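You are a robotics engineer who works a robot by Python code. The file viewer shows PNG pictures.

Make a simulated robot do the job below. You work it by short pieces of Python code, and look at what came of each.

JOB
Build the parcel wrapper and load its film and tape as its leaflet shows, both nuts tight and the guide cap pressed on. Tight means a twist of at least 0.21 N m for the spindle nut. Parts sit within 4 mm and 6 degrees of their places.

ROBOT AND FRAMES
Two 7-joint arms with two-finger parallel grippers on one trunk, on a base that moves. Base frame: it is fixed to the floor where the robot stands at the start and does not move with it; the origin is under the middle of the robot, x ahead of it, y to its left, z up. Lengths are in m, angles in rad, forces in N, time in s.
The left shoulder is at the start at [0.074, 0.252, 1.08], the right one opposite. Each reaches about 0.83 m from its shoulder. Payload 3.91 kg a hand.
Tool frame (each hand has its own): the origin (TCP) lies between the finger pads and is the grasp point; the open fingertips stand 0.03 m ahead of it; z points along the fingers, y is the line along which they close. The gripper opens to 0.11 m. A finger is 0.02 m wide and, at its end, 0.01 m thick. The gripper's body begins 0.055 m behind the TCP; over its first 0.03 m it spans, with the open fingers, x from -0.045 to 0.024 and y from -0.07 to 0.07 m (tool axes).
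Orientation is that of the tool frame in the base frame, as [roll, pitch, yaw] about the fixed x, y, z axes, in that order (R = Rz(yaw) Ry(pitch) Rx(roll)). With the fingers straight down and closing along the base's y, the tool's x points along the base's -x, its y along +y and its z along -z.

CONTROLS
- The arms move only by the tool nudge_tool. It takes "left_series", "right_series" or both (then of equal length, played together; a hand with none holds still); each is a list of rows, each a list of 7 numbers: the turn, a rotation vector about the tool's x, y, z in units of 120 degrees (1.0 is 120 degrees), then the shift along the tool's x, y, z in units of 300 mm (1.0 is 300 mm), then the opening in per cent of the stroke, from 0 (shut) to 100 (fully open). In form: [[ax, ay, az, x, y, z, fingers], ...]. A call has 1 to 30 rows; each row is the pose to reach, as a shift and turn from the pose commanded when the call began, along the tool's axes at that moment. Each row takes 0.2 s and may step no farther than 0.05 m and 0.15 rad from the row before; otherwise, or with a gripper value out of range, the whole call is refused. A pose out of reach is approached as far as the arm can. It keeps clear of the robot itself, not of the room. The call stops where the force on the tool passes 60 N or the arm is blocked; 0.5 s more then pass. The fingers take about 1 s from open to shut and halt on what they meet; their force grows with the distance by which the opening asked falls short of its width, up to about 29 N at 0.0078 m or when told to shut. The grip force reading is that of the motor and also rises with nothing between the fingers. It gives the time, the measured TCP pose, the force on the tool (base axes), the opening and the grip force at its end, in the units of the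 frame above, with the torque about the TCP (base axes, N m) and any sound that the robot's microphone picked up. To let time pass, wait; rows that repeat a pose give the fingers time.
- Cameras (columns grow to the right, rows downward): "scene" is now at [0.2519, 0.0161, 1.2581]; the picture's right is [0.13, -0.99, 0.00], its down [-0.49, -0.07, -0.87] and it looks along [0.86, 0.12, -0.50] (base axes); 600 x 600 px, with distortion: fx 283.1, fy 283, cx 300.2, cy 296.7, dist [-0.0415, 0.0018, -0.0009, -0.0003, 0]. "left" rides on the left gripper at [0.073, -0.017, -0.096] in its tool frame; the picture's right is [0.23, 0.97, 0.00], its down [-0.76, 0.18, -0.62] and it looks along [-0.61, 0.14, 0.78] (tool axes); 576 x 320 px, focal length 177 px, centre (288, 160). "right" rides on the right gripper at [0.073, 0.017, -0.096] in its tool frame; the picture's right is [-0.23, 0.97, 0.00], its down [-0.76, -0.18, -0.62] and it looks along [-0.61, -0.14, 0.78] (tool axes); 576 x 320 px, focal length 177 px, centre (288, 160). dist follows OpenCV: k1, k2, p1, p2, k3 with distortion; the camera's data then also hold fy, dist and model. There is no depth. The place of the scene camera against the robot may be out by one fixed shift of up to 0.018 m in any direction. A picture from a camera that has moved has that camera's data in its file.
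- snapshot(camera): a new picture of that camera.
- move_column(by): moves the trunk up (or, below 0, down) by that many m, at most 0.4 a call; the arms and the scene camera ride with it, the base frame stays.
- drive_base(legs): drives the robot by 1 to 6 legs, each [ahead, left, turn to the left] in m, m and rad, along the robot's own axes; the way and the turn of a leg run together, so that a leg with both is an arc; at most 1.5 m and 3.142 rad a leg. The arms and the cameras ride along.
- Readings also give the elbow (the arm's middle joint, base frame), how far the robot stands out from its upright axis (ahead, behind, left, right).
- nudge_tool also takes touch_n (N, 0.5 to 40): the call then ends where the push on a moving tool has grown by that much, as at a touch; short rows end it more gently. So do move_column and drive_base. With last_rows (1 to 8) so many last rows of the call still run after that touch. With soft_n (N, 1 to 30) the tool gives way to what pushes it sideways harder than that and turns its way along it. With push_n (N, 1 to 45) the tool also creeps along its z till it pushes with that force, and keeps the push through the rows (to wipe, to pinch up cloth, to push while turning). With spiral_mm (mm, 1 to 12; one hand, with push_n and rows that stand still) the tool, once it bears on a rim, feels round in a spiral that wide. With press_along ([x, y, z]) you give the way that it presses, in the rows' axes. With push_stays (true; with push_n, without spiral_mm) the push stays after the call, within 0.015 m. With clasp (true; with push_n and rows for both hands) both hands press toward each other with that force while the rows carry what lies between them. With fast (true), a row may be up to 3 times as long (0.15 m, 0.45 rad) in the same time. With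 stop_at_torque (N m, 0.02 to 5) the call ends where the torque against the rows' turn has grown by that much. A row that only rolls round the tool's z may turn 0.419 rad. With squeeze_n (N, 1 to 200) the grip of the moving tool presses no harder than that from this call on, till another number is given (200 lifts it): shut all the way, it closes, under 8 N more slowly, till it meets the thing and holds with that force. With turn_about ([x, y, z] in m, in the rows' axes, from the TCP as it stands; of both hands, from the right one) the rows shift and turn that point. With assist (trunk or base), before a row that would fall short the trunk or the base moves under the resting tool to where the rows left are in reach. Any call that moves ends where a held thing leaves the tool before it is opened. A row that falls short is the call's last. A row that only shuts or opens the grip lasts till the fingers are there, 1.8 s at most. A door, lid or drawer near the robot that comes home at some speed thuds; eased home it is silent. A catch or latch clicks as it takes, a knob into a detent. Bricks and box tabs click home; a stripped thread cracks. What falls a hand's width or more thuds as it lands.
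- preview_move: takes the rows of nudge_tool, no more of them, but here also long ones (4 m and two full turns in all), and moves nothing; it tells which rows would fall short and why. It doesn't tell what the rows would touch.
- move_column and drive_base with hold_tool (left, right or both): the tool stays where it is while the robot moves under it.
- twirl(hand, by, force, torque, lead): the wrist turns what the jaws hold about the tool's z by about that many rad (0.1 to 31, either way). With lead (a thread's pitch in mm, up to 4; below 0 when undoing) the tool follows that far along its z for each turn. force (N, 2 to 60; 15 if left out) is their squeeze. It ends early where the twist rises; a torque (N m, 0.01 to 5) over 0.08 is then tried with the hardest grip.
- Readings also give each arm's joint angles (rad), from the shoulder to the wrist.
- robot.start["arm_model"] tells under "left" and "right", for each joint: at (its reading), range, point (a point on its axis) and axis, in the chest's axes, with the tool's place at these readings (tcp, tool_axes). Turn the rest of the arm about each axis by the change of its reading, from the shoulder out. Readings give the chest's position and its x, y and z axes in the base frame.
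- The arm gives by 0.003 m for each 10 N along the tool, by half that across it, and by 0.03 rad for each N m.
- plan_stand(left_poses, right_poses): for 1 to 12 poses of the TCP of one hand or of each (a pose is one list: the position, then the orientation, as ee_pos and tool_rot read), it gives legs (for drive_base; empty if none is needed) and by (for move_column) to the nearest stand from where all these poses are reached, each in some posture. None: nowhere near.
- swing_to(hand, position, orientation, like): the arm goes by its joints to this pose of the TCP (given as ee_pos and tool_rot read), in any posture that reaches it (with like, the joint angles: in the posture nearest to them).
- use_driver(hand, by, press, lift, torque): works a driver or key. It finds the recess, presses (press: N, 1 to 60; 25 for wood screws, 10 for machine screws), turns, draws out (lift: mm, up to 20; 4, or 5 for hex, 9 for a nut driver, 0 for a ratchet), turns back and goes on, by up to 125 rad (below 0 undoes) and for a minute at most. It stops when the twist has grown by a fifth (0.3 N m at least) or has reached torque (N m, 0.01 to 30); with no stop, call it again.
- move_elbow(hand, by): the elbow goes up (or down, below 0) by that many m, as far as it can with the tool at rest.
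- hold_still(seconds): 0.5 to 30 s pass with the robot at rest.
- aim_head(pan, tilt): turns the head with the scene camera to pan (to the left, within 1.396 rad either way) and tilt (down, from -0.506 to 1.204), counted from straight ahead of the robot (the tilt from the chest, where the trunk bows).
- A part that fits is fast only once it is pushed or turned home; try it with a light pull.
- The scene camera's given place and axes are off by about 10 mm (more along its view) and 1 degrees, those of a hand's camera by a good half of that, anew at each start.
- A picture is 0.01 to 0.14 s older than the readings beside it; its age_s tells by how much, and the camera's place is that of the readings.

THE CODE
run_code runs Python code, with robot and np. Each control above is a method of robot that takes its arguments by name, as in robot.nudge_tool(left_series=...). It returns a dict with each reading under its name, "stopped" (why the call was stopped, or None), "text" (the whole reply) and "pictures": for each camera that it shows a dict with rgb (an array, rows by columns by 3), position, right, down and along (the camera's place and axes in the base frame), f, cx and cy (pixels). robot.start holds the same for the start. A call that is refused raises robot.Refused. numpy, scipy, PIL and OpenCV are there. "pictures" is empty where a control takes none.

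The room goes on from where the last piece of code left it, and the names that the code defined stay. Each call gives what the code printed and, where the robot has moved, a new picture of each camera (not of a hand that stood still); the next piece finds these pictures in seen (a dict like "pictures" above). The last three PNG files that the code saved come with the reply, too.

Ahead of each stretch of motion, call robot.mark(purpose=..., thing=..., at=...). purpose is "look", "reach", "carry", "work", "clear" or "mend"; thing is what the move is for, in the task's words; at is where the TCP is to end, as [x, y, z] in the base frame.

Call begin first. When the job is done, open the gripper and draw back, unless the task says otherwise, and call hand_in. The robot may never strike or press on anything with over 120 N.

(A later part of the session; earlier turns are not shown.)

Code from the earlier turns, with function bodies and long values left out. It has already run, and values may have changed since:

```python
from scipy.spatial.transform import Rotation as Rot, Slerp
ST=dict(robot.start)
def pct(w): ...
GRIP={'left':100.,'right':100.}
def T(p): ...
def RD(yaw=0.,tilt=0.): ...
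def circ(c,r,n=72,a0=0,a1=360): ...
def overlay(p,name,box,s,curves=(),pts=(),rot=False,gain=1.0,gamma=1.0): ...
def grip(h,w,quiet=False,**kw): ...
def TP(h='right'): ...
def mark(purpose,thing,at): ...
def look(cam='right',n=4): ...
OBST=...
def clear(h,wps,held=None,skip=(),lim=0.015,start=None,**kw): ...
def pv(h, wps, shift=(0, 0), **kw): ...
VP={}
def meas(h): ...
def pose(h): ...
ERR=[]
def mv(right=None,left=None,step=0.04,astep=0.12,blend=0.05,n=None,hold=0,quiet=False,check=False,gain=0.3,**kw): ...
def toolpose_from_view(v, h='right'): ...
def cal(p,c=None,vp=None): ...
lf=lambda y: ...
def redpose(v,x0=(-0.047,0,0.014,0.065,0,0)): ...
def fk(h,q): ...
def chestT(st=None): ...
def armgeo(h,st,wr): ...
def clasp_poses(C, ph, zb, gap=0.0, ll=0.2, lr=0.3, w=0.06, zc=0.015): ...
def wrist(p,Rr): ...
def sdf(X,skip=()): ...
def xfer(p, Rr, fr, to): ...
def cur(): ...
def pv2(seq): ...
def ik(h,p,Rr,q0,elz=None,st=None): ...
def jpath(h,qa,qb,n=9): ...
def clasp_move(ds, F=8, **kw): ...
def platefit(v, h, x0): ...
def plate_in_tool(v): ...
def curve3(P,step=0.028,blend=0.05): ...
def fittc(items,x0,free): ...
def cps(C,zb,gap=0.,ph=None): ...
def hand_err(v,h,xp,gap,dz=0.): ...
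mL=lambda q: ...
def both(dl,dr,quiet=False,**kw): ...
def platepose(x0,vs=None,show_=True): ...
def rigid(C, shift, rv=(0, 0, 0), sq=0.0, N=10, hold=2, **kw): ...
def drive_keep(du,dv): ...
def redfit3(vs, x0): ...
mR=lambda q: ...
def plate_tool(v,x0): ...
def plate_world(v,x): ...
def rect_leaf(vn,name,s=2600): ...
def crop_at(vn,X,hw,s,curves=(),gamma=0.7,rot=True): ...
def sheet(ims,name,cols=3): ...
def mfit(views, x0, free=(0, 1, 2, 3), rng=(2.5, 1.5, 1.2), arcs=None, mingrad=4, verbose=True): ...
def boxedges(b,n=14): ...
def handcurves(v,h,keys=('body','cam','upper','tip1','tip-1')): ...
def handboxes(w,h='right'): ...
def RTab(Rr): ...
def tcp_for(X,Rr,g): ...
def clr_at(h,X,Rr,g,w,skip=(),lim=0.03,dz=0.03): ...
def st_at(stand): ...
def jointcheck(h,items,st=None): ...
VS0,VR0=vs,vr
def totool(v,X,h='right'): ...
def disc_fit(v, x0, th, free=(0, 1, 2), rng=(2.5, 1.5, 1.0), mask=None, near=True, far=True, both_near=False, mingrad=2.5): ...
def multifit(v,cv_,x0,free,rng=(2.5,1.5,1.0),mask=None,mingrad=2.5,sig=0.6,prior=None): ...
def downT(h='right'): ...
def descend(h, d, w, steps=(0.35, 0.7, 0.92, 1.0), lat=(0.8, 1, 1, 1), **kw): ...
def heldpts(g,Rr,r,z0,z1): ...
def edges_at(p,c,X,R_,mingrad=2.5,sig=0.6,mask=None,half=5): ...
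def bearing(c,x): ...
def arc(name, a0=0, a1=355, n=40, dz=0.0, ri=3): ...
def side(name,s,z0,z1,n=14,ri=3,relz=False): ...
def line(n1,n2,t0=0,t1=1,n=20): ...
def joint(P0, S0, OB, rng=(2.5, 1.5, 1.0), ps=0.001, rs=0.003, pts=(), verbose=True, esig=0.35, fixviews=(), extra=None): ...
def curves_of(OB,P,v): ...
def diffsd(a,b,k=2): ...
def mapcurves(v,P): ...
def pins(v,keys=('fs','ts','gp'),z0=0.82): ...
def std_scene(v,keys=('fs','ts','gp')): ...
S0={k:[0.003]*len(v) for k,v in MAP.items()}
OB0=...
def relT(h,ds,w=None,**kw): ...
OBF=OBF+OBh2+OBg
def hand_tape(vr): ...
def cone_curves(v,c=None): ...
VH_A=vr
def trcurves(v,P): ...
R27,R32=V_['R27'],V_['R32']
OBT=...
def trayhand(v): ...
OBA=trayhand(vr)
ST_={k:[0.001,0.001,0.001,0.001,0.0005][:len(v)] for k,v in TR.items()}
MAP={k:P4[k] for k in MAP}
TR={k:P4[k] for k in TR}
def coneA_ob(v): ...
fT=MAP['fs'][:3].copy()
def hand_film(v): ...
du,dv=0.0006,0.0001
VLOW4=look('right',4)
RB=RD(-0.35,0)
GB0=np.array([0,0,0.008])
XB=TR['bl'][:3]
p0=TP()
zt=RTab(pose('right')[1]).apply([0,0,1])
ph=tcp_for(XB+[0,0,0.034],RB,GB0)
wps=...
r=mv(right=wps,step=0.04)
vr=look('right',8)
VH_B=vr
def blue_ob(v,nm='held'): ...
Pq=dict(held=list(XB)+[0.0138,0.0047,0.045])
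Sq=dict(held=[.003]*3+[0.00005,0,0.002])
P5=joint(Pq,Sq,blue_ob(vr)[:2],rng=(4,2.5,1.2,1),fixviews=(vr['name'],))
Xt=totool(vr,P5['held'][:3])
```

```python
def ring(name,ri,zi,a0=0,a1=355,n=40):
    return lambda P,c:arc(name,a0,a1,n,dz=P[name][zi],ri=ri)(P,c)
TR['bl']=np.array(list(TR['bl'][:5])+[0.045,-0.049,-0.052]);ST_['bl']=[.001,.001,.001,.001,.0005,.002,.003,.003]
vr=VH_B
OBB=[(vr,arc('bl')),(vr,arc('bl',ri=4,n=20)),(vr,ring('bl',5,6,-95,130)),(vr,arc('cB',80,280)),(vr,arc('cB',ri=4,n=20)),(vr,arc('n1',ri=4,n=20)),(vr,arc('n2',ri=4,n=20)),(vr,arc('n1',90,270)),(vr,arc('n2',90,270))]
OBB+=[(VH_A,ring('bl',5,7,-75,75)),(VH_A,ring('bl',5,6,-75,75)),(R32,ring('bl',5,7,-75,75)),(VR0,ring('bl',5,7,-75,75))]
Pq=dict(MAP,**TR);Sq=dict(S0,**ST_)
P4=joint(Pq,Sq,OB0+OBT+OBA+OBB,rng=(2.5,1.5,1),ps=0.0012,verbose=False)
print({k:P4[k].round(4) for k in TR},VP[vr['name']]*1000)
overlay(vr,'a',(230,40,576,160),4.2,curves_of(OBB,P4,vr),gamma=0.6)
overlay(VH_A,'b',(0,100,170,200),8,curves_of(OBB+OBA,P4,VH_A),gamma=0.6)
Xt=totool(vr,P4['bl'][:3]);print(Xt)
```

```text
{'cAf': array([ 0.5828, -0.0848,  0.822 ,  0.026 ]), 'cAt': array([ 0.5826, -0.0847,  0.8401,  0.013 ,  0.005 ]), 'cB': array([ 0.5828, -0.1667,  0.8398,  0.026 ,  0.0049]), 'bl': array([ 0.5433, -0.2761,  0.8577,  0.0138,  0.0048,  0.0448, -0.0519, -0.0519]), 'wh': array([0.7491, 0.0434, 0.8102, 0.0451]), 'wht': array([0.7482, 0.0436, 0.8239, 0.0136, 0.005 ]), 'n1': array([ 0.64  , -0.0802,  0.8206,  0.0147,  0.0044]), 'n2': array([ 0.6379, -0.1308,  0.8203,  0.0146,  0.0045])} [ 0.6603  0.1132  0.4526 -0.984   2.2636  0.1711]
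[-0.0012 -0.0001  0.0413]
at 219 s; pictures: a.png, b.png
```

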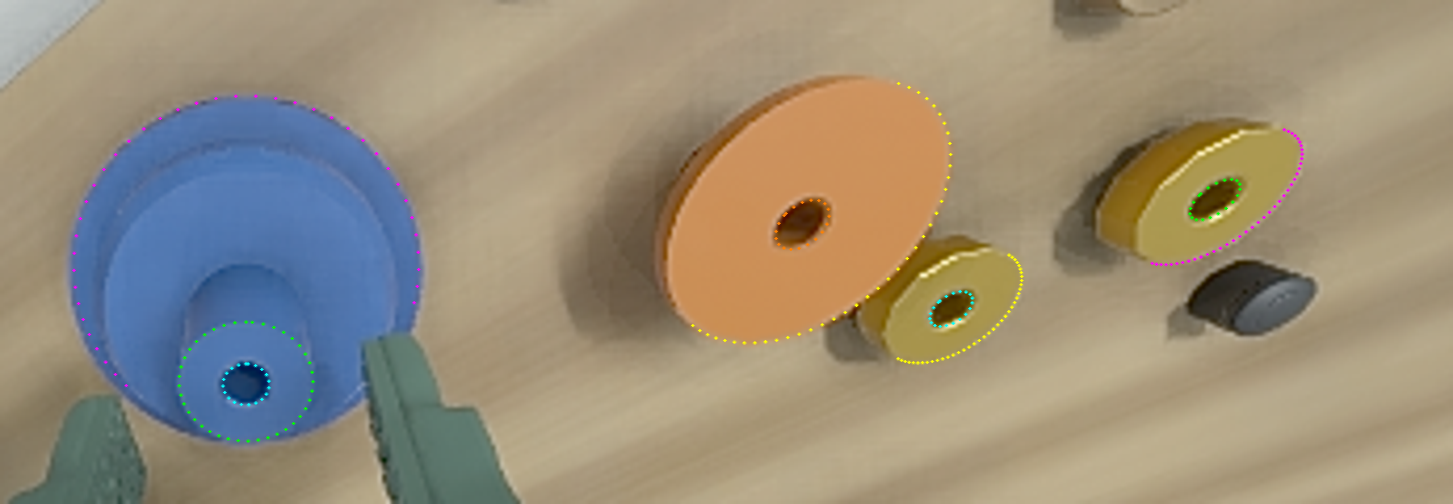

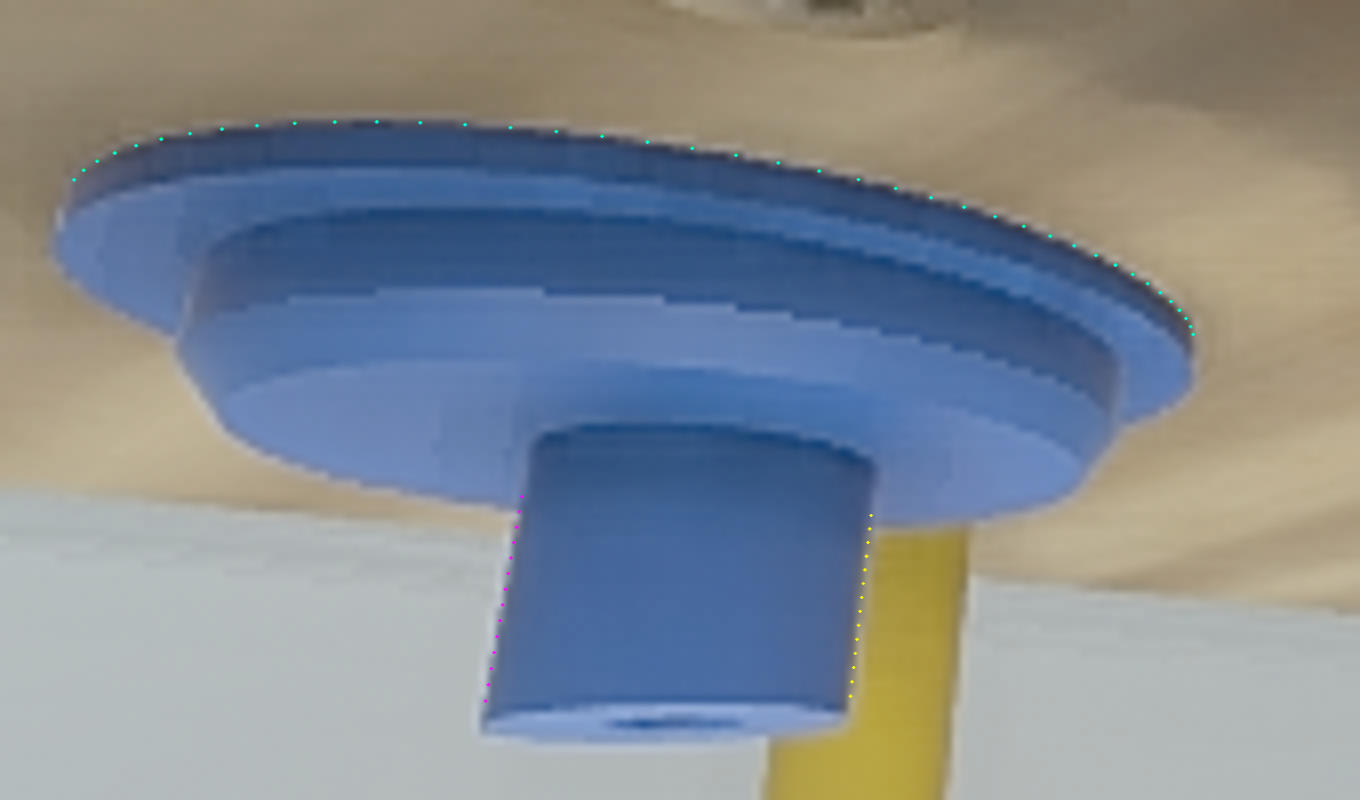

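```python
TR={k:P4[k] for k in TR};TR['bl'][6]=-0.049
d=Xt-GB0
r=descend('right',d,0.046,touch_n=6)
assert not r['stopped']
r=grip('right',0,squeeze_n=24);assert 0.024<ST['right_width']<0.03
vr=look('right',8);VG_B=vr
pt,Rt=toolpose_from_view(vr);Xh=pt+Rt.apply(GB0)
def blue_ob(v,nm='held'): return [(v,arc(nm,-70,70)),(v,arc(nm,110,250)),(v,arc(nm,ri=4,n=20)),(v,ring(nm,5,7,-50,50)),(v,ring(nm,5,6,55,100)),(v,ring(nm,5,6,-85,-55))]
Pq=dict(held=list(Xh)+list(TR['bl'][3:]),held_t=[0,0]);Sq=dict(held=[.003]*3+[0]*5,held_t=[.01,.01])
P5=joint(Pq,Sq,blue_ob(vr),rng=(3,2,1.2,1),fixviews=(vr['name'],))
def bottom(P,dz,nm='held'): return P[nm][:3]+Rot.from_rotvec([*P.get(nm+'_t',[0,0]),0]).apply([0,0,dz])
GB=totool(vr,bottom(P5,-0.052));print(totool(vr,P5['held'][:3]),GB)
overlay(vr,'a',(210,50,370,200),7,curves_of(blue_ob(vr),P5,vr),gamma=0.6)
```

```text
t=220.6 stop=None
 right T[ 0.5439 -0.2765  0.8663] rv[ 0.    -0.001 -0.35 ] F[0.7 0.7 0.1] M[-0.   -0.01  0.01] w 0.0453 ff 0.0 elbow[ 0.23 -0.26  1.08] q7 -2.745
t=221.7 stop=None
 right T[ 0.5439 -0.2765  0.8663] rv[ 0.    -0.001 -0.35 ] F[ 0.1 -0.7  0.4] M[ 0.03 -0.03 -0.02] w 0.0273 ff 22.4 elbow[ 0.23 -0.26  1.08] q7 -2.747
 * left_mean force: [0.13, -0.04, -0.05]
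 * right_mean force: [-0.04, 0.17, 0.07]
held [ 0.5426 -0.2753  0.8602  0.0138  0.0048  0.0448 -0.049  -0.0519] [0.16 0.12 0.25]
held_t [-0.0054 -0.0114] [2.57 3.19]
R120 [ 0. -0. -0.  0.  0. -0.]
fit [(39, 0.19), (38, 0.1), (20, 0.41), (40, 0.1), (40, 0.2), (40, 0.1)]
[0.0004 0.0004 0.0079] [-0.0001  0.0001  0.0599]
at 222 s; pictures: scene, right, a.png
```

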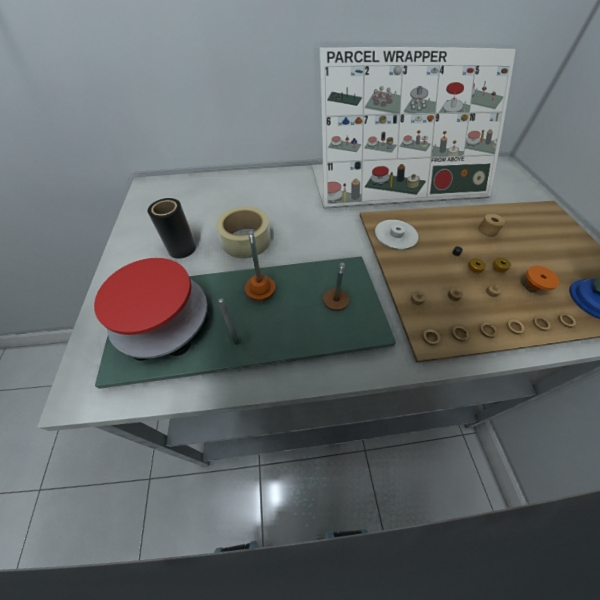

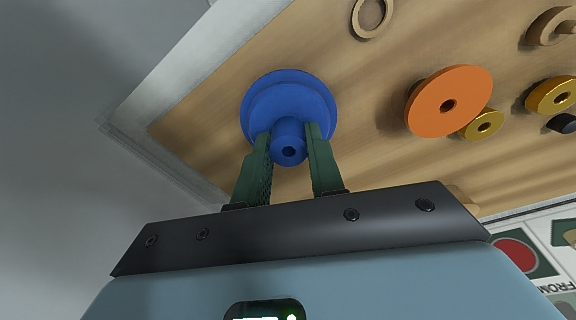

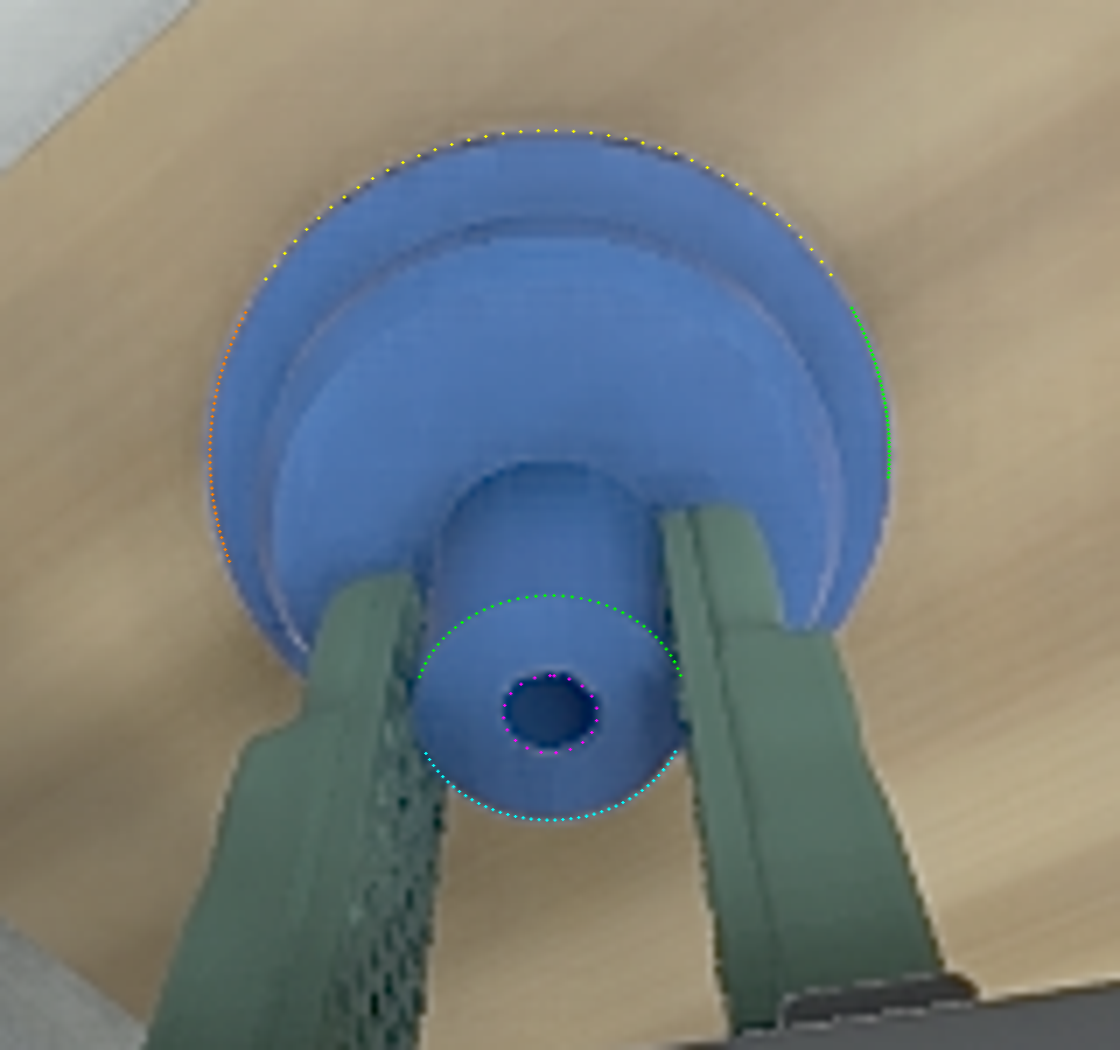

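```python
OBST.pop('blue');OBST.pop('blue2');tT=MAP['ts'][:3].copy()
RB2=RD(0.1,0);p0=TP()
wps=[(p0+[0,0,0.06],None,None),(tcp_for([0.57,-0.05,0.915],RD(-0.1,0),GB),RD(-0.1,0),None),(tcp_for([tT[0],tT[1]-0.02,0.935],RB2,GB),RB2,None),(tcp_for([tT[0]+0.0005,tT[1],0.912],RB2,GB),RB2,None)]
clear('right',wps,held=heldpts(GB,RB,0.045,0,0.02),lim=0.025,blend=0.04)
mark('carry','blue hub',tcp_for([tT[0],tT[1],0.8155],RB2,GB))
r=mv(right=wps,check=True,step=0.035,blend=0.04)
vr=look('right',8);vs=look('scene',6)
pt,Rt=toolpose_from_view(vr);Xh=pt+Rt.apply(GB-[0,0,0.052])
Pq=dict(MAP,held=np.array(list(Xh)+list(TR['bl'][3:])),held_t=np.zeros(2))
overlay(vr,'a',(0,0,576,320),2.5,mapcurves(vr,MAP)+curves_of(blue_ob(vr),Pq,vr),gamma=0.7)
overlay(vs,'b',(280,200,410,330),8,mapcurves(vs,MAP)+[ring('held',5,7)(Pq,cal(vs))],gamma=0.7)
```

```text
clearance {'tapesp': (0.01, 'held', array([0.593, 0.203, 0.972])), 'table': (0.0105, 'held', array([ 0.544, -0.277,  0.873]))}
t=225.6 stop=None
 right T[0.5928 0.2037 0.9716] rv[-0.001  0.     0.1  ] F[-0.6  0.4 -1. ] M[-0.01 -0.01 -0.02] w 0.0272 ff 22.7 elbow[ 0.48 -0.07  1.1 ] q7 -1.974
at 226 s; pictures: scene, right, a.png, b.png
```

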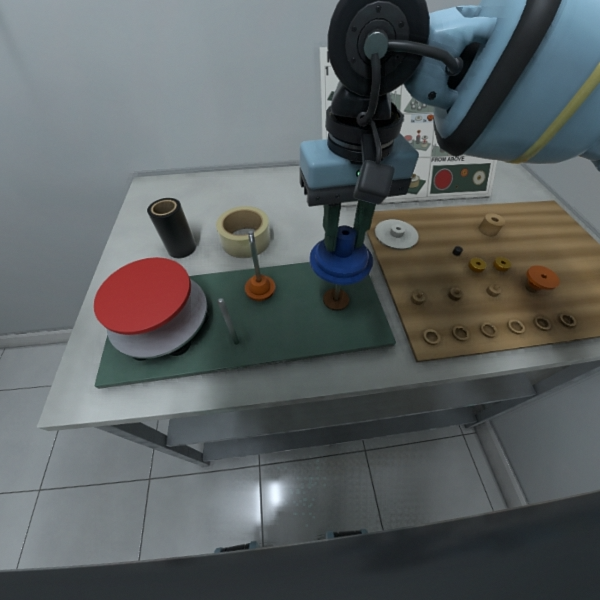

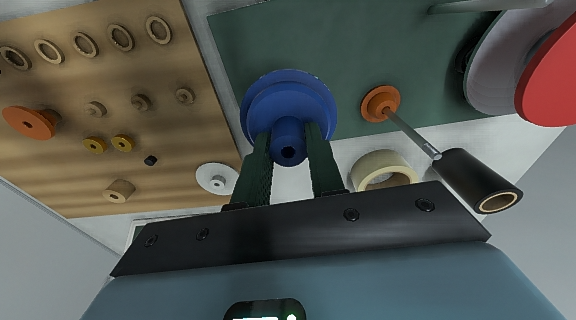

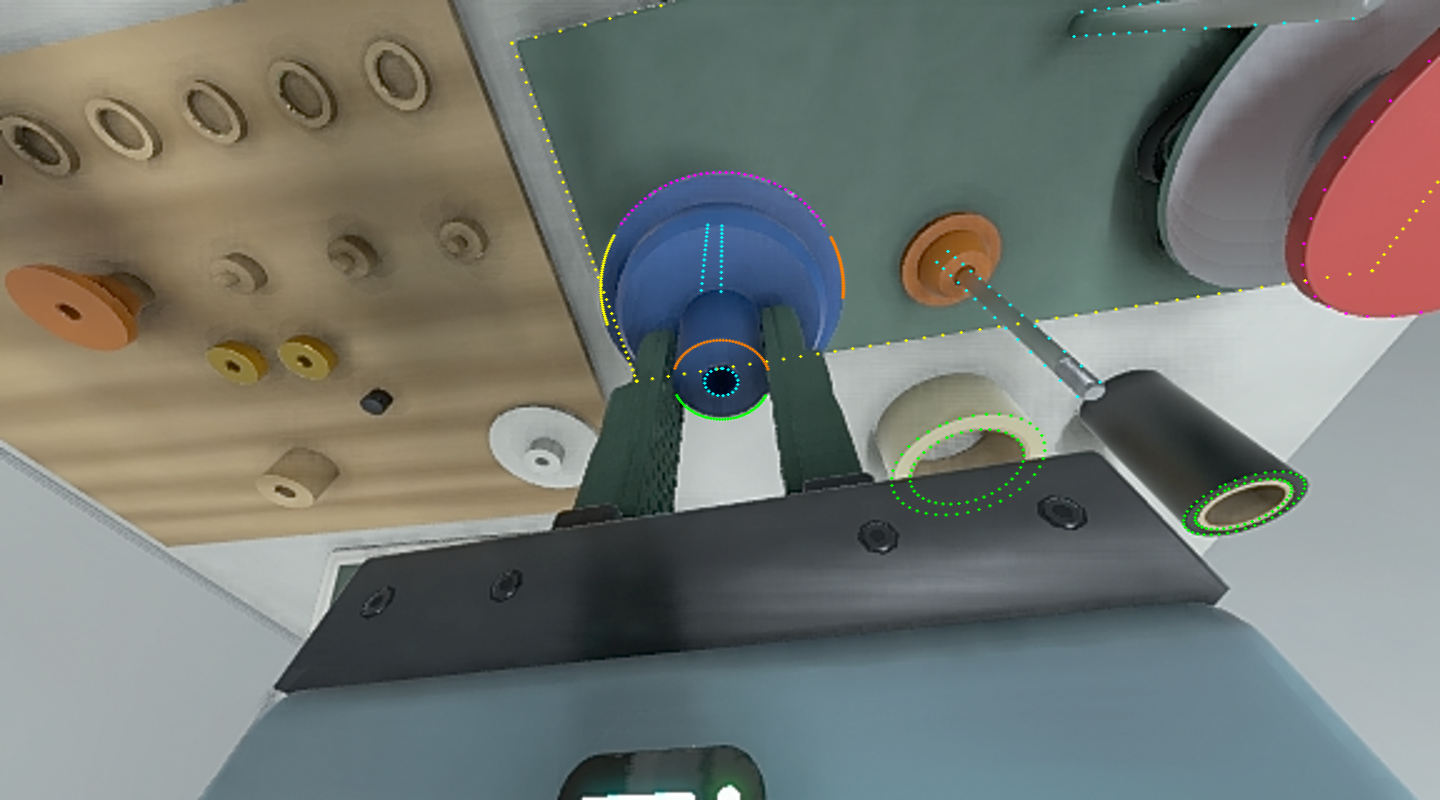

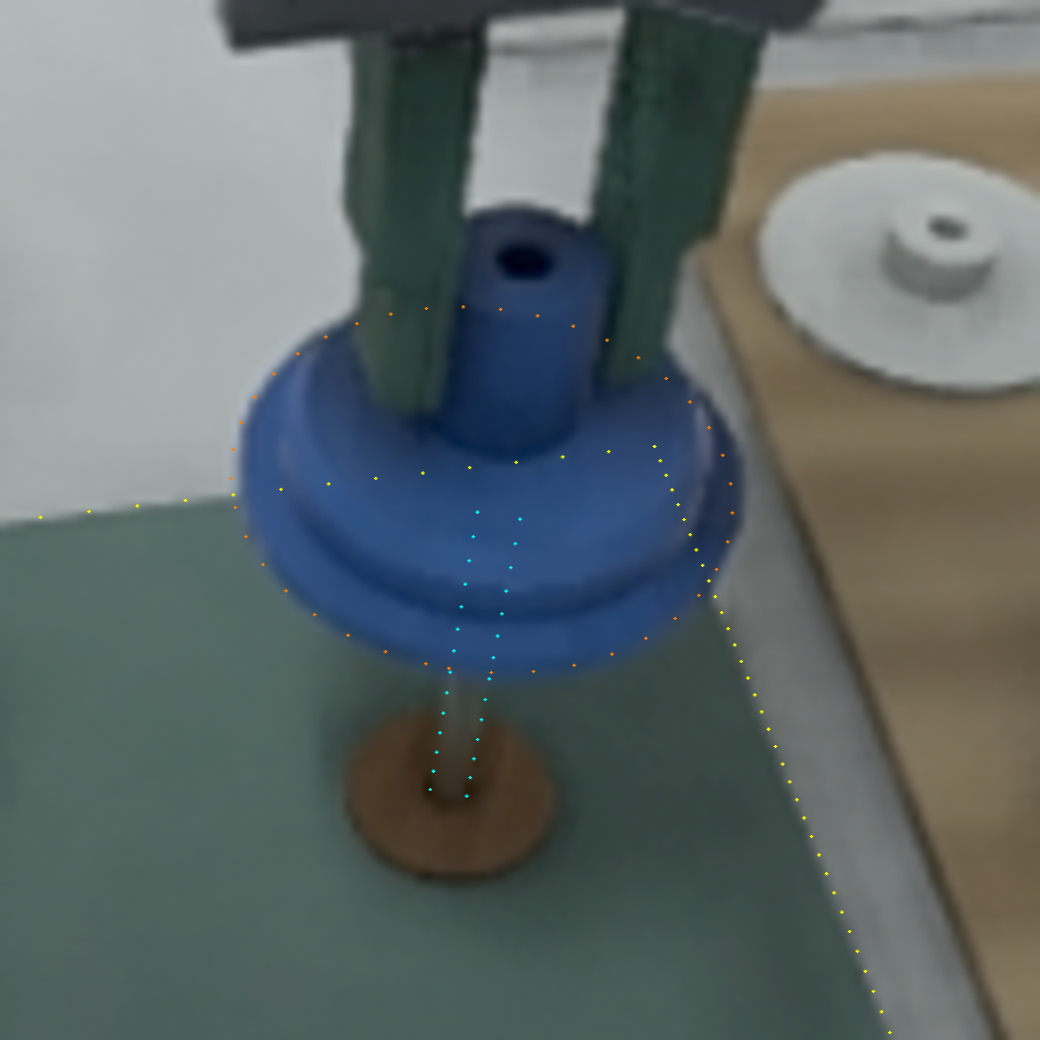

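```python
def hand_top(v,film=True,tape=True):
    o=[(v,side('fs',s,0.85,0.922,20)) for s in(-1,1)]+[(v,side('gp',-1,0.82,0.9)),(v,side('gp',1,0.82,0.86)),(v,arc('red',-170,70)),(v,line('BL','BR',0.35,0.75)),(v,line('BR','FR',0.45,0.97))]
    if film: o+=[(v,arc('film',ri=4)),(v,arc('film',100,260))]
    if tape: o+=[(v,arc('tape',-70,70))]
    return o
OBh=hand_top(vr)+[(vr,arc('cB',80,280)),(vr,arc('cB',ri=4,n=20)),(vr,arc('wh',-20,190)),(vr,arc('n1',90,270)),(vr,arc('n2',90,270))]
def scene_lm(v,keys=('fs','gp')): return pins(v,keys,z0=0.845)+[(v,arc('red',90,270)),(v,line('BL','BR',0.35,0.75)),(v,line('BR','FR',0.4,0.97)),(v,line('FL','BL',0.03,0.35))]
OBs=scene_lm(vs)+[(vs,side('ts',s,0.82,0.848,8)) for s in(-1,1)]+[(vs,arc('film',ri=4)),(vs,arc('tape',30,330,ri=4)),(vs,arc('wh')),(vs,arc('cB',80,280))]
OBH=blue_ob(vr)+[(vs,ring('held',5,7,-70,70)),(vs,ring('held',5,6,80,130)),(vs,ring('held',5,6,-130,-80)),(vs,arc('held',ri=4,n=20)),(vs,arc('held',130,230))]
Pq=dict(MAP,**TR,held=np.array(list(Xh)+list(TR['bl'][3:])),held_t=np.zeros(2));Sq=dict(S0,**ST_,held=[.003]*3+[0,0,0.0001,0,0],held_t=[.01,.01])
Sq['bl']=[.001]*3+[0]*5
P2=joint(Pq,Sq,OBF+OBT+OBh+OBs+OBH,rng=(3,2,1.2,1),verbose=False)
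Xb=bottom(P2,-0.052)
print(VP[vr['name']]*1000,VP[vs['name']]*1000,'spindle-held',(P2['ts'][:3]-Xb).round(4),diffsd('ts','held'),totool(vr,Xb),GB,P2['held_t'])
overlay(vr,'a',(0,0,576,320),2.5,curves_of(OBh+OBH,P2,vr),gamma=0.7)
overlay(vs,'b',(280,200,410,330),8,curves_of(OBs+OBH,P2,vs),gamma=0.7)
```

```text
[-0.2152 -0.7411 -0.0958 -1.7412  1.0587 -0.365 ] [ 0.2044  0.1437  0.5523 -0.6835  0.2625  0.7165] spindle-held [-0.0007 -0.0029 -0.0088] [0.35 0.17] [-0.0003  0.      0.06  ] [-0.0001  0.0001  0.0599] [-0.0076 -0.0116]
at 226 s; pictures: a.png, b.png
```

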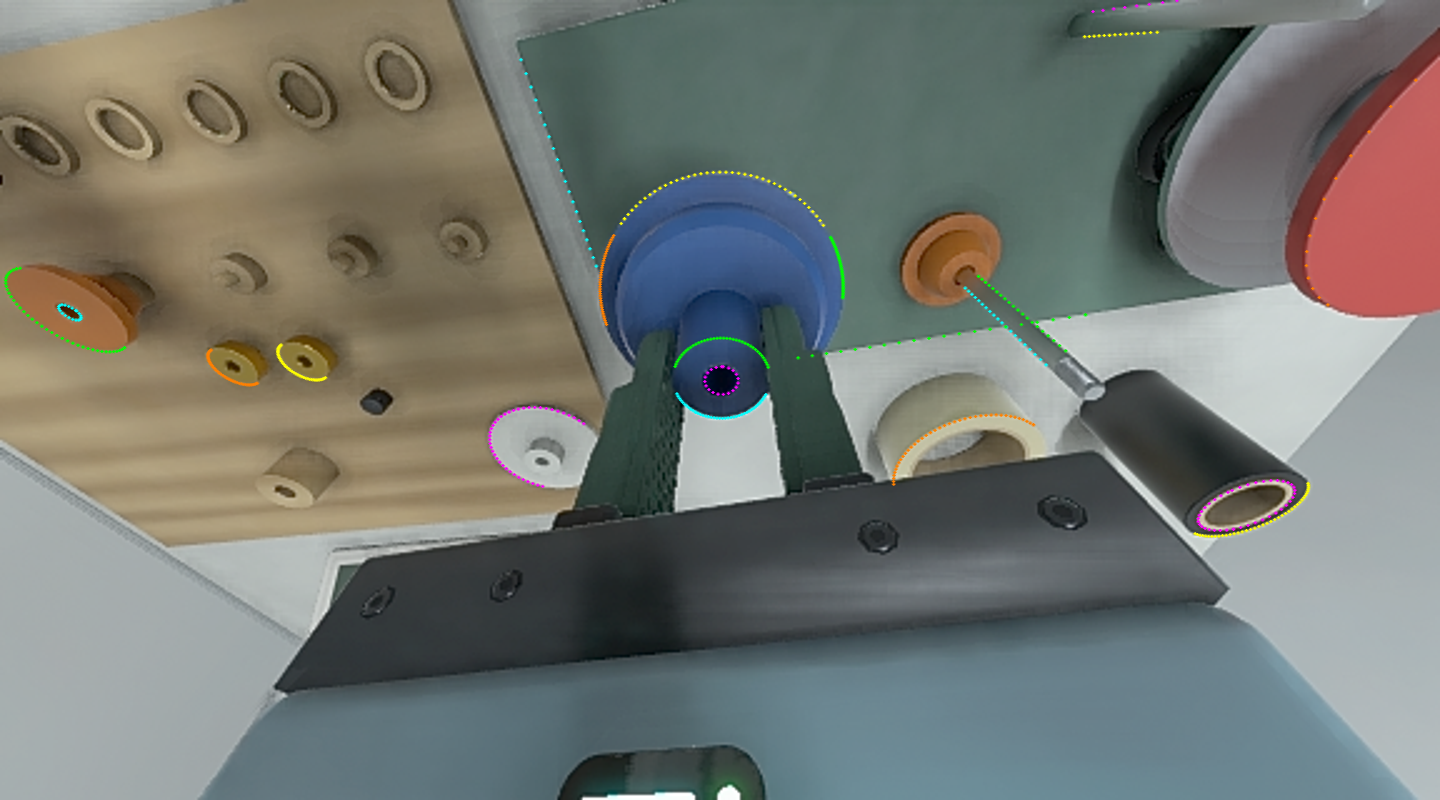

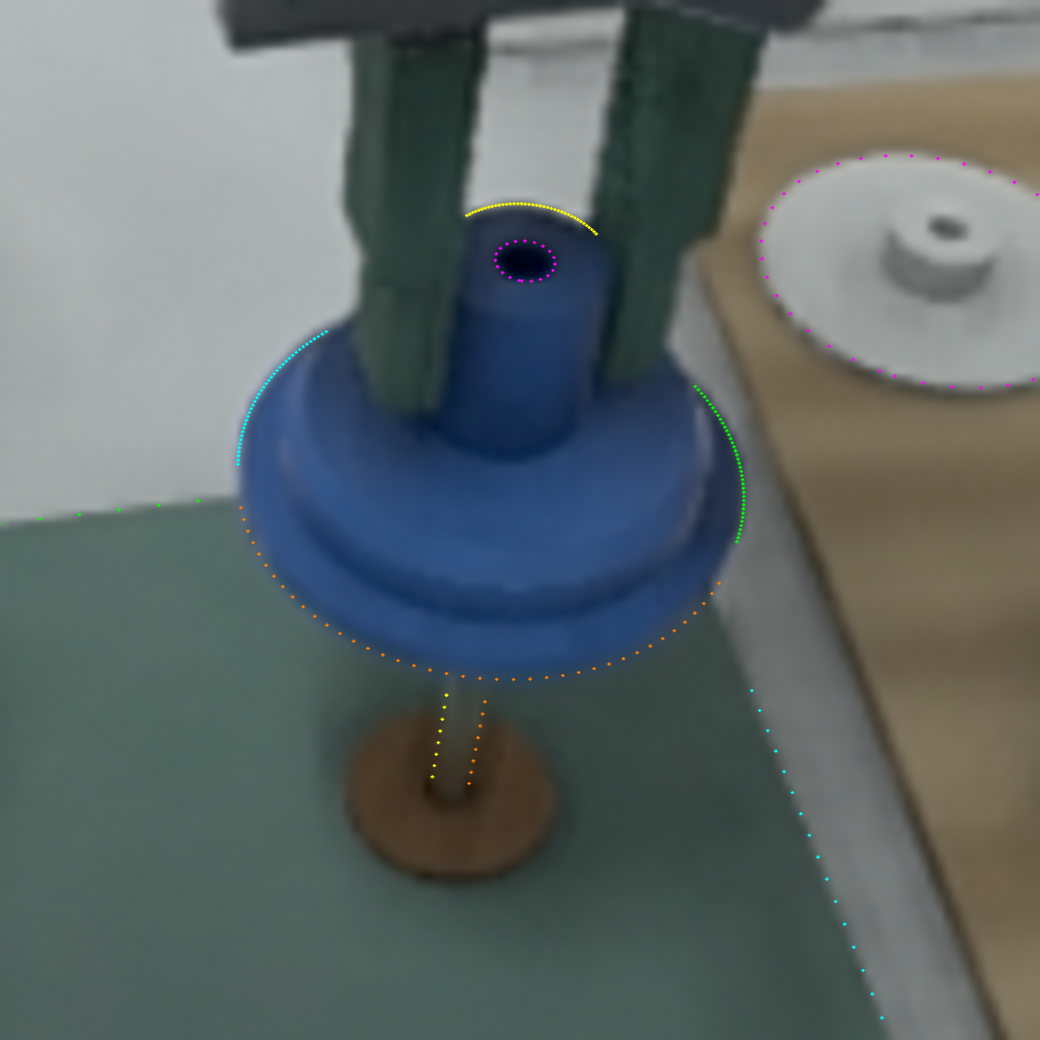

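```python
print('CMD',TP(),'meas',T(meas('right')[0]),'view',toolpose_from_view(vr)[0],'Xh',Xh,'held',P2['held'][:3],'bottom',Xb,'ts',P2['ts'],MAP['ts'])
print([ (e[0].round(1),e[1].round(1)) for e in ERR[-6:]])
print(T(vr['position']),T(ST['right_ee_pos']),ST['right_tool_rot'])
```

```text
CMD [0.5928 0.2037 0.9716] meas [0.5934 0.2062 0.9692] view [0.593  0.2067 0.9703] Xh [0.5934 0.2077 0.9626] held [0.5926 0.2069 0.9623] bottom [0.5932 0.2065 0.9103] ts [0.5925 0.2036 0.9015 0.0039] [0.5923 0.2035 0.9015 0.0039]
[(array([ 0.2, -0.6,  1.3]), array([2.2, 0.2, 2.5])), (array([0.3, 0.5, 0.2]), array([ 0.2, -0.6, -2. ])), (array([-0.6,  1.7, -0.2]), array([ 0.2, -0.5, -1.7])), (array([-1. , -0.3, -0.3]), array([ 1.7, -2.8, -0.3])), (array([-0.3,  0.9,  0.8]), array([-0.7, -2.7,  0.1])), (array([ 0.7,  2.8, -2.7]), array([-4.7,  0.5, -3.1]))]
[0.5197 0.2181 1.0669] [0.5934 0.2062 0.9692] [-3.137, -0.001, -2.772]
at 226 s; pictures: none, as the robot has not moved
```

```python
MAP={k:P2[k] for k in MAP};TR={k:P2[k] for k in TR}
r=relT('right',[(-0.0005,-0.002,-0.002),(-0.0006,-0.0027,-0.005)],touch_n=4)
def blue_check():
    global vr,vs,P2,OBh,OBs,OBH
    vr=look('right',8);vs=look('scene',6)
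    pt,Rt=toolpose_from_view(vr);Xh=pt+Rt.apply(GB-[0,0,0.052])
    OBh=hand_top(vr)+[(vr,arc('cB',80,280)),(vr,arc('cB',ri=4,n=20)),(vr,arc('wh',-20,190)),(vr,arc('n1',90,270)),(vr,arc('n2',90,270))]
    OBs=scene_lm(vs)+[(vs,side('ts',s,0.82,0.84,8)) for s in(-1,1)]+[(vs,arc('film',ri=4)),(vs,arc('tape',30,330,ri=4)),(vs,arc('wh')),(vs,arc('cB',80,280))]
    OBH=blue_ob(vr)+[(vs,ring('held',5,7,-70,70)),(vs,ring('held',5,6,80,130)),(vs,ring('held',5,6,-130,-80)),(vs,arc('held',ri=4,n=20)),(vs,arc('held',130,230))]
    Pq=dict(MAP,**TR,held=np.array(list(Xh)+list(TR['bl'][3:])),held_t=np.zeros(2))
    P2=joint(Pq,Sq,OBF+OBT+OBh+OBs+OBH,rng=(3,2,1.2,1),verbose=False);Xb=bottom(P2,-0.052)
    print(VP[vr['name']]*1000,'spindle-held',(P2['ts'][:3]-Xb).round(4),diffsd('ts','held'),totool(vr,Xb),GB,P2['held_t'],'meas',T(meas('right')[0]))
blue_check()
```

```text
t=226.5 stop=None
 right T[0.5922 0.2012 0.9667] rv[-0.001  0.     0.1  ] F[ 0.2  0.4 -0.3] M[-0.03  0.02  0.  ] w 0.0272 ff 23.3 elbow[ 0.47 -0.08  1.1 ] q7 -1.977
[ 0.7645  0.1921  0.1087  0.1872  2.3698 -1.1108] spindle-held [ 0.0003  0.0005 -0.0054] [0.35 0.17] [-0.0003  0.      0.06  ] [-0.0001  0.0001  0.0599] [-0.0081 -0.011 ] meas [0.5921 0.2032 0.968 ]
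at 226 s; pictures: scene, right
```

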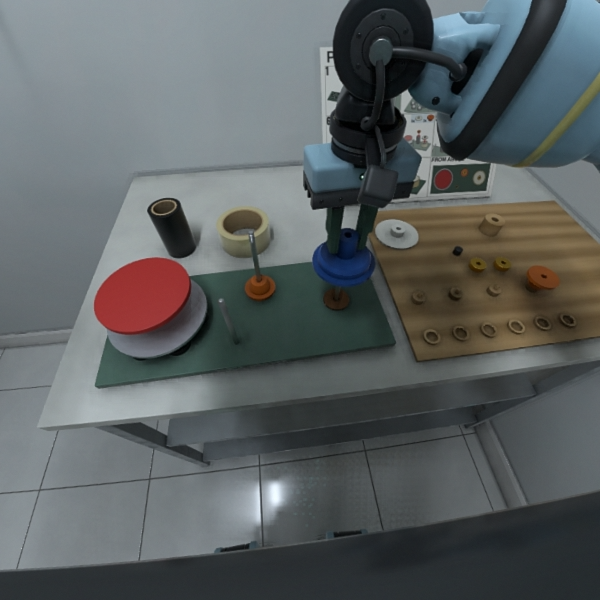

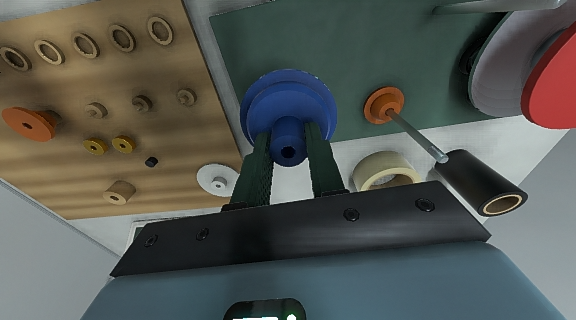

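```python
du,dv=0.0003,0.0009
r=relT('right',[(du,dv,-z) for z in(0.002,0.004,0.006,0.008,0.011,0.015)],touch_n=4)
if not r['stopped']:
    r=relT('right',[(0,0,-z) for z in(0.015,0.04,0.065,0.071,0.0735,0.0755,0.0775,0.0795,0.0815)],touch_n=7)
vr=look('right',4);vs=look('scene',4)
print('bottom z',toolpose_from_view(vr)[0][2]-0.06)
overlay(vs,'b',(280,220,410,350),7,[circ([tT[0],tT[1],0.8155],0.045)],gamma=0.7)
```

```text
t=228.0 stop=None
 right T[0.5924 0.2021 0.9516] rv[-0.001  0.     0.1  ] F[ 0.6  1.  -0.6] M[ 0.05 -0.05  0.02] w 0.0272 ff 22.7 elbow[ 0.47 -0.07  1.09] q7 -1.974
t=232.4 stop=stopped in row 9 (right hand): the force on the tool changed by as much as was asked; the commanded pose now lies on the row's line, as far along as the tool got
 right T[0.5929 0.2029 0.8778] rv[ 0.003 -0.003  0.099] F[0.5 0.7 1.4] M[ 0.04 -0.    0.02] w 0.0272 ff 22.1 elbow[ 0.47 -0.08  1.06] q7 -1.981
bottom z 0.8175383182907598
at 232 s; pictures: scene, right, b.png
```

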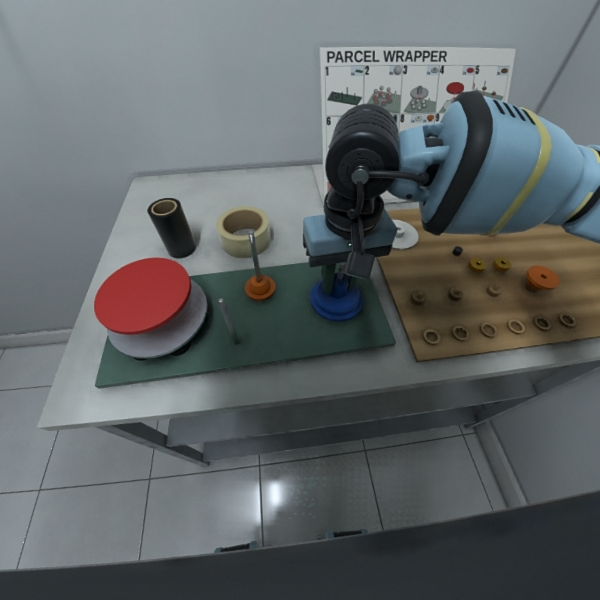

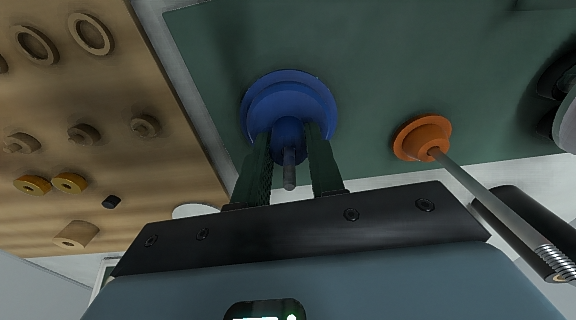

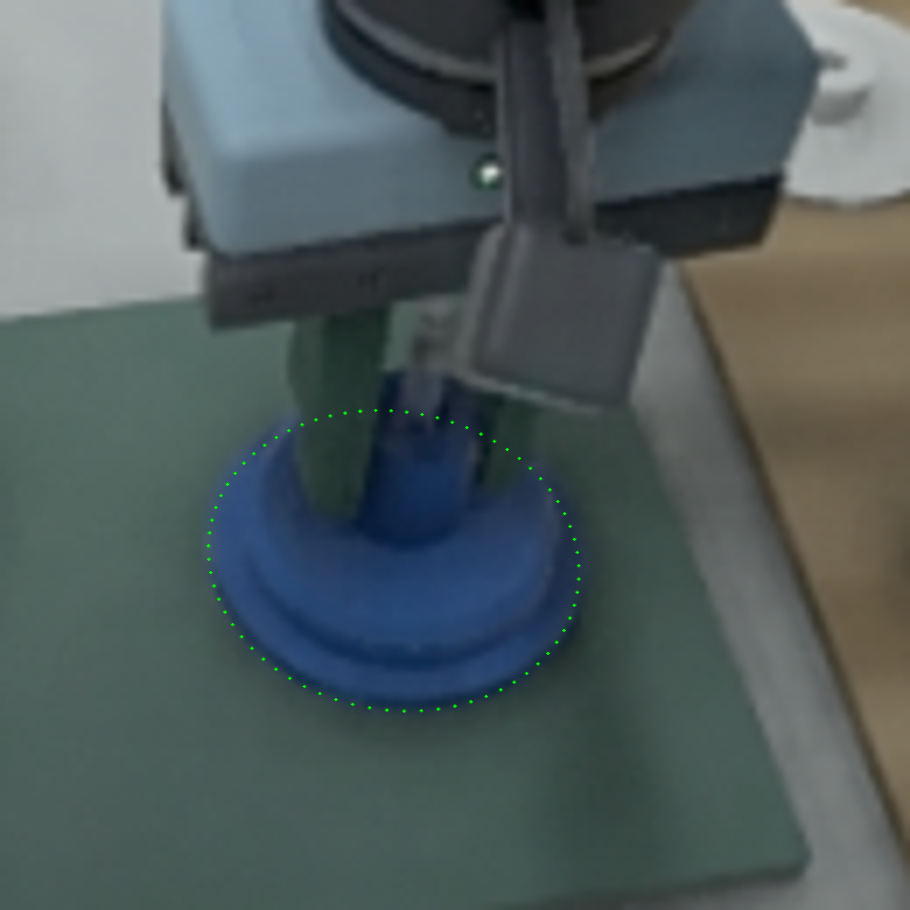

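```python
OBST['hubB']=(tT[0],tT[1],0.045,0.81,0.84);OBST['hubB2']=(tT[0],tT[1],0.014,0.81,0.869)
OBST['white']=(0.749,0.0434,0.045,0.8,0.810);OBST['white2']=(0.7485,0.0435,0.014,0.8,0.824)
RTp=RD(-0.35,0.16);GT0=np.array([0,0,0.012]);XT=np.array([*MAP['tape'][:2],0.833])
clr_at('left',XT,RTp,GT0,0.11,skip=('taperoll',),lim=0.04,dz=0.1)
RTq=RD(-0.55,0.16)
clr_at('left',[tT[0],tT[1],0.8525],RTq,GT0,0.11,skip=(),lim=0.04,dz=0.1)
pTh=tcp_for(XT+[0,0,0.045],RTp,GT0)
jointcheck('left',[('tape hover',pTh,RTp),('tape',tcp_for(XT,RTp,GT0),RTp),('up',pTh+[-0.02,-0.02,0.11],RTp),('over',tcp_for([tT[0],tT[1],0.98],RTq,GT0),RTq),('down',tcp_for([tT[0],tT[1],0.8525],RTq,GT0),RTq),
  ('film',[0.7644,0.4888,0.895],RD(-0.3,0)),('film up',[0.74,0.46,1.055],RD(-0.3,0)),('film over',[fT[0],fT[1],1.055],RD(-0.5,0)),('film down',[fT[0],fT[1],0.92],RD(-0.5,0))])
wl=[((0.66,0.45,1.04),RD(-0.37,0.14),0.11),(pTh+[-0.003,0.003,0.07],RTp,0.11),(pTh,RTp,0.11)]
RW=RD(0.0,0.0);GW0=np.array([0,0,0.0195]);XWh=np.array([0.7485,0.0435,0.824]);pWh=tcp_for(XWh+[0,0,0.025],RW,GW0)
p0=TP();G=GRIP['right'];GRIP['right']=pct(0.046)
wr=[(p0+[0,0,0.075],None,None),((0.69,0.08,0.96),RD(0.05,0),None),(pWh+[0,0,0.04],RW,None),(pWh,RW,None)]
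clear('right',wr,lim=0.025);clear('left',wl,lim=0.03);mv(right=wr,left=wl,check='only');GRIP['right']=G
print(pv('left',[((0.66,0.45,1.04),RD(-0.37,0.14),0.11),(tcp_for([tT[0],tT[1],1.0],RTq,GT0),RTq,None),(tcp_for([tT[0],tT[1],0.8525],RTq,GT0),RTq,None)]))
```

```text
clearance {'filmsp': (0.033, 'cam', array([0.771, 0.359, 0.845])), 'filmroll': (0.0212, 'body', array([0.771, 0.359, 0.845])), 'table': (0.0106, 'tip-1', array([0.771, 0.359, 0.845]))}
clearance {'tapesp': (0.0176, 'body', array([0.591, 0.204, 0.864])), 'hubB': (0.01, 'tip-1', array([0.591, 0.204, 0.869])), 'table': (0.0231, 'tip-1', array([0.591, 0.204, 0.864]))}
tape hover [ 2.11  0.09 -1.57  0.89 -1.64  1.42 -2.68] 0.0002 elbow [0.51 0.57 1.08] wrist [0.74 0.37 1.08]
tape [ 2.04  0.09 -1.61  0.88 -1.67  1.35 -2.68] 0.0002 elbow [0.51 0.57 1.06] wrist [0.74 0.37 1.03]
up [ 2.27  0.06 -1.48  0.91 -1.59  1.6  -2.63] 0.0002 elbow [0.5  0.56 1.13] wrist [0.72 0.35 1.19]
over [ 2.25 -0.06 -1.44  1.37 -1.59  1.62 -2.25] 0.0002 elbow [0.5  0.52 1.13] wrist [0.56 0.22 1.18]
down [ 2.07 -0.05 -1.61  1.41 -1.73  1.43 -2.21] 0.0002 elbow [0.5  0.52 1.07] wrist [0.56 0.22 1.05]
film [ 2.12  0.33 -1.57  0.96 -1.57  1.58 -2.8 ] 0.0002 elbow [0.5  0.65 1.08] wrist [0.76 0.49 1.08]
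film up [ 2.36  0.26 -1.48  0.93 -1.47  1.83 -2.75] 0.0002 elbow [0.49 0.63 1.16] wrist [0.74 0.46 1.24]
film over [ 2.35  0.18 -1.4   1.34 -1.39  1.82 -2.42] 0.0001 elbow [0.5  0.6  1.16] wrist [0.63 0.33 1.24]
film down [ 2.16  0.22 -1.54  1.48 -1.53  1.62 -2.38] 0.0001 elbow [0.51 0.61 1.1 ] wrist [0.63 0.33 1.11]
clearance {'tapesp': (0.012, 'tip1', array([0.601, 0.193, 0.941])), 'white2': (0.0171, 'tip1', array([0.748, 0.043, 0.868])), 'hubB': (0.0148, 'tip-1', array([0.593, 0.203, 0.885])), 'hubB2': (0.0084, 'tip1', array([0.593, 0.203, 0.885]))}
clearance {'taperoll': (0.0113, 'tip-1', array([0.771, 0.359, 0.89 ]))}
14 every row is in reach
row 12, 13, 14, 15, 16, 17, 18 (row 12: the arm would meet the other arm; short by 0.014 m and 0.017 rad; the last pose is in reach with the t
at 232 s; pictures: scene
```

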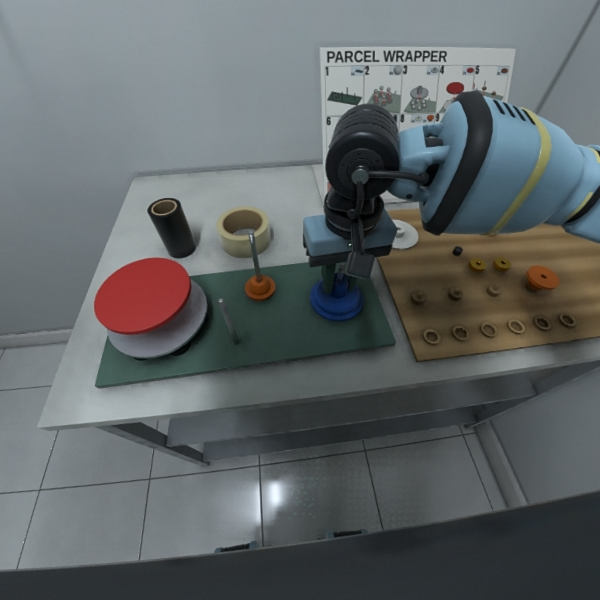

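```python
mark('clear','blue hub',TP()+[0,0,0.08])
r=grip('right',0.046,quiet=True)
p0=TP();wr=[(p0+[0,0,0.095],None,None),((0.69,0.08,0.965),RD(0.05,0),None),(pWh+[0,0,0.04],RW,None),(pWh,RW,None)]
clear('right',wr,lim=0.025,blend=0.04)
mark('reach','tape roll',tcp_for(XT,RTp,GT0))
r=mv(right=wr,left=wl,check=True,blend=0.04,step=0.035)
vl=look('left',8);vr=look('right',8);vs=look('scene',4);VH_W=vr
print(pv('left',[(pTh+[-0.02,-0.02,0.11],RTp,None),(tcp_for([tT[0],tT[1],0.99],RTq,GT0),RTq,None),(tcp_for([tT[0],tT[1],0.8525],RTq,GT0),RTq,None)]))
overlay(vl,'a',(0,0,576,320),2.5,mapcurves(vl,MAP),gamma=0.7)
```

```text
clearance {'tapesp': (0.0182, 'tip1', array([0.593, 0.203, 0.909])), 'white2': (0.0171, 'tip1', array([0.748, 0.043, 0.868])), 'hubB': (0.0148, 'tip-1', array([0.593, 0.203, 0.885])), 'hubB2': (0.0084, 'tip1', array([0.593, 0.203, 0.885]))}
t=236.6 stop=None
 right T[0.7481 0.0439 0.8679] rv[-0.001  0.001 -0.   ] F[-0.2  0.4  0.4] M[-0.    0.02  0.02] w 0.0462 ff 0.1 elbow[ 0.47 -0.09  1.06] q7 -2.618
 left T[0.7708 0.3586 0.8897] rv[-0.028 -0.159 -0.351] F[-0.   0.2 -0.4] M[ 0.02 -0.02 -0.02] w 0.1103 ff 0.0 elbow[0.51 0.57 1.07] q7 -2.684
ok
at 237 s; pictures: scene, right, left, a.png
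```

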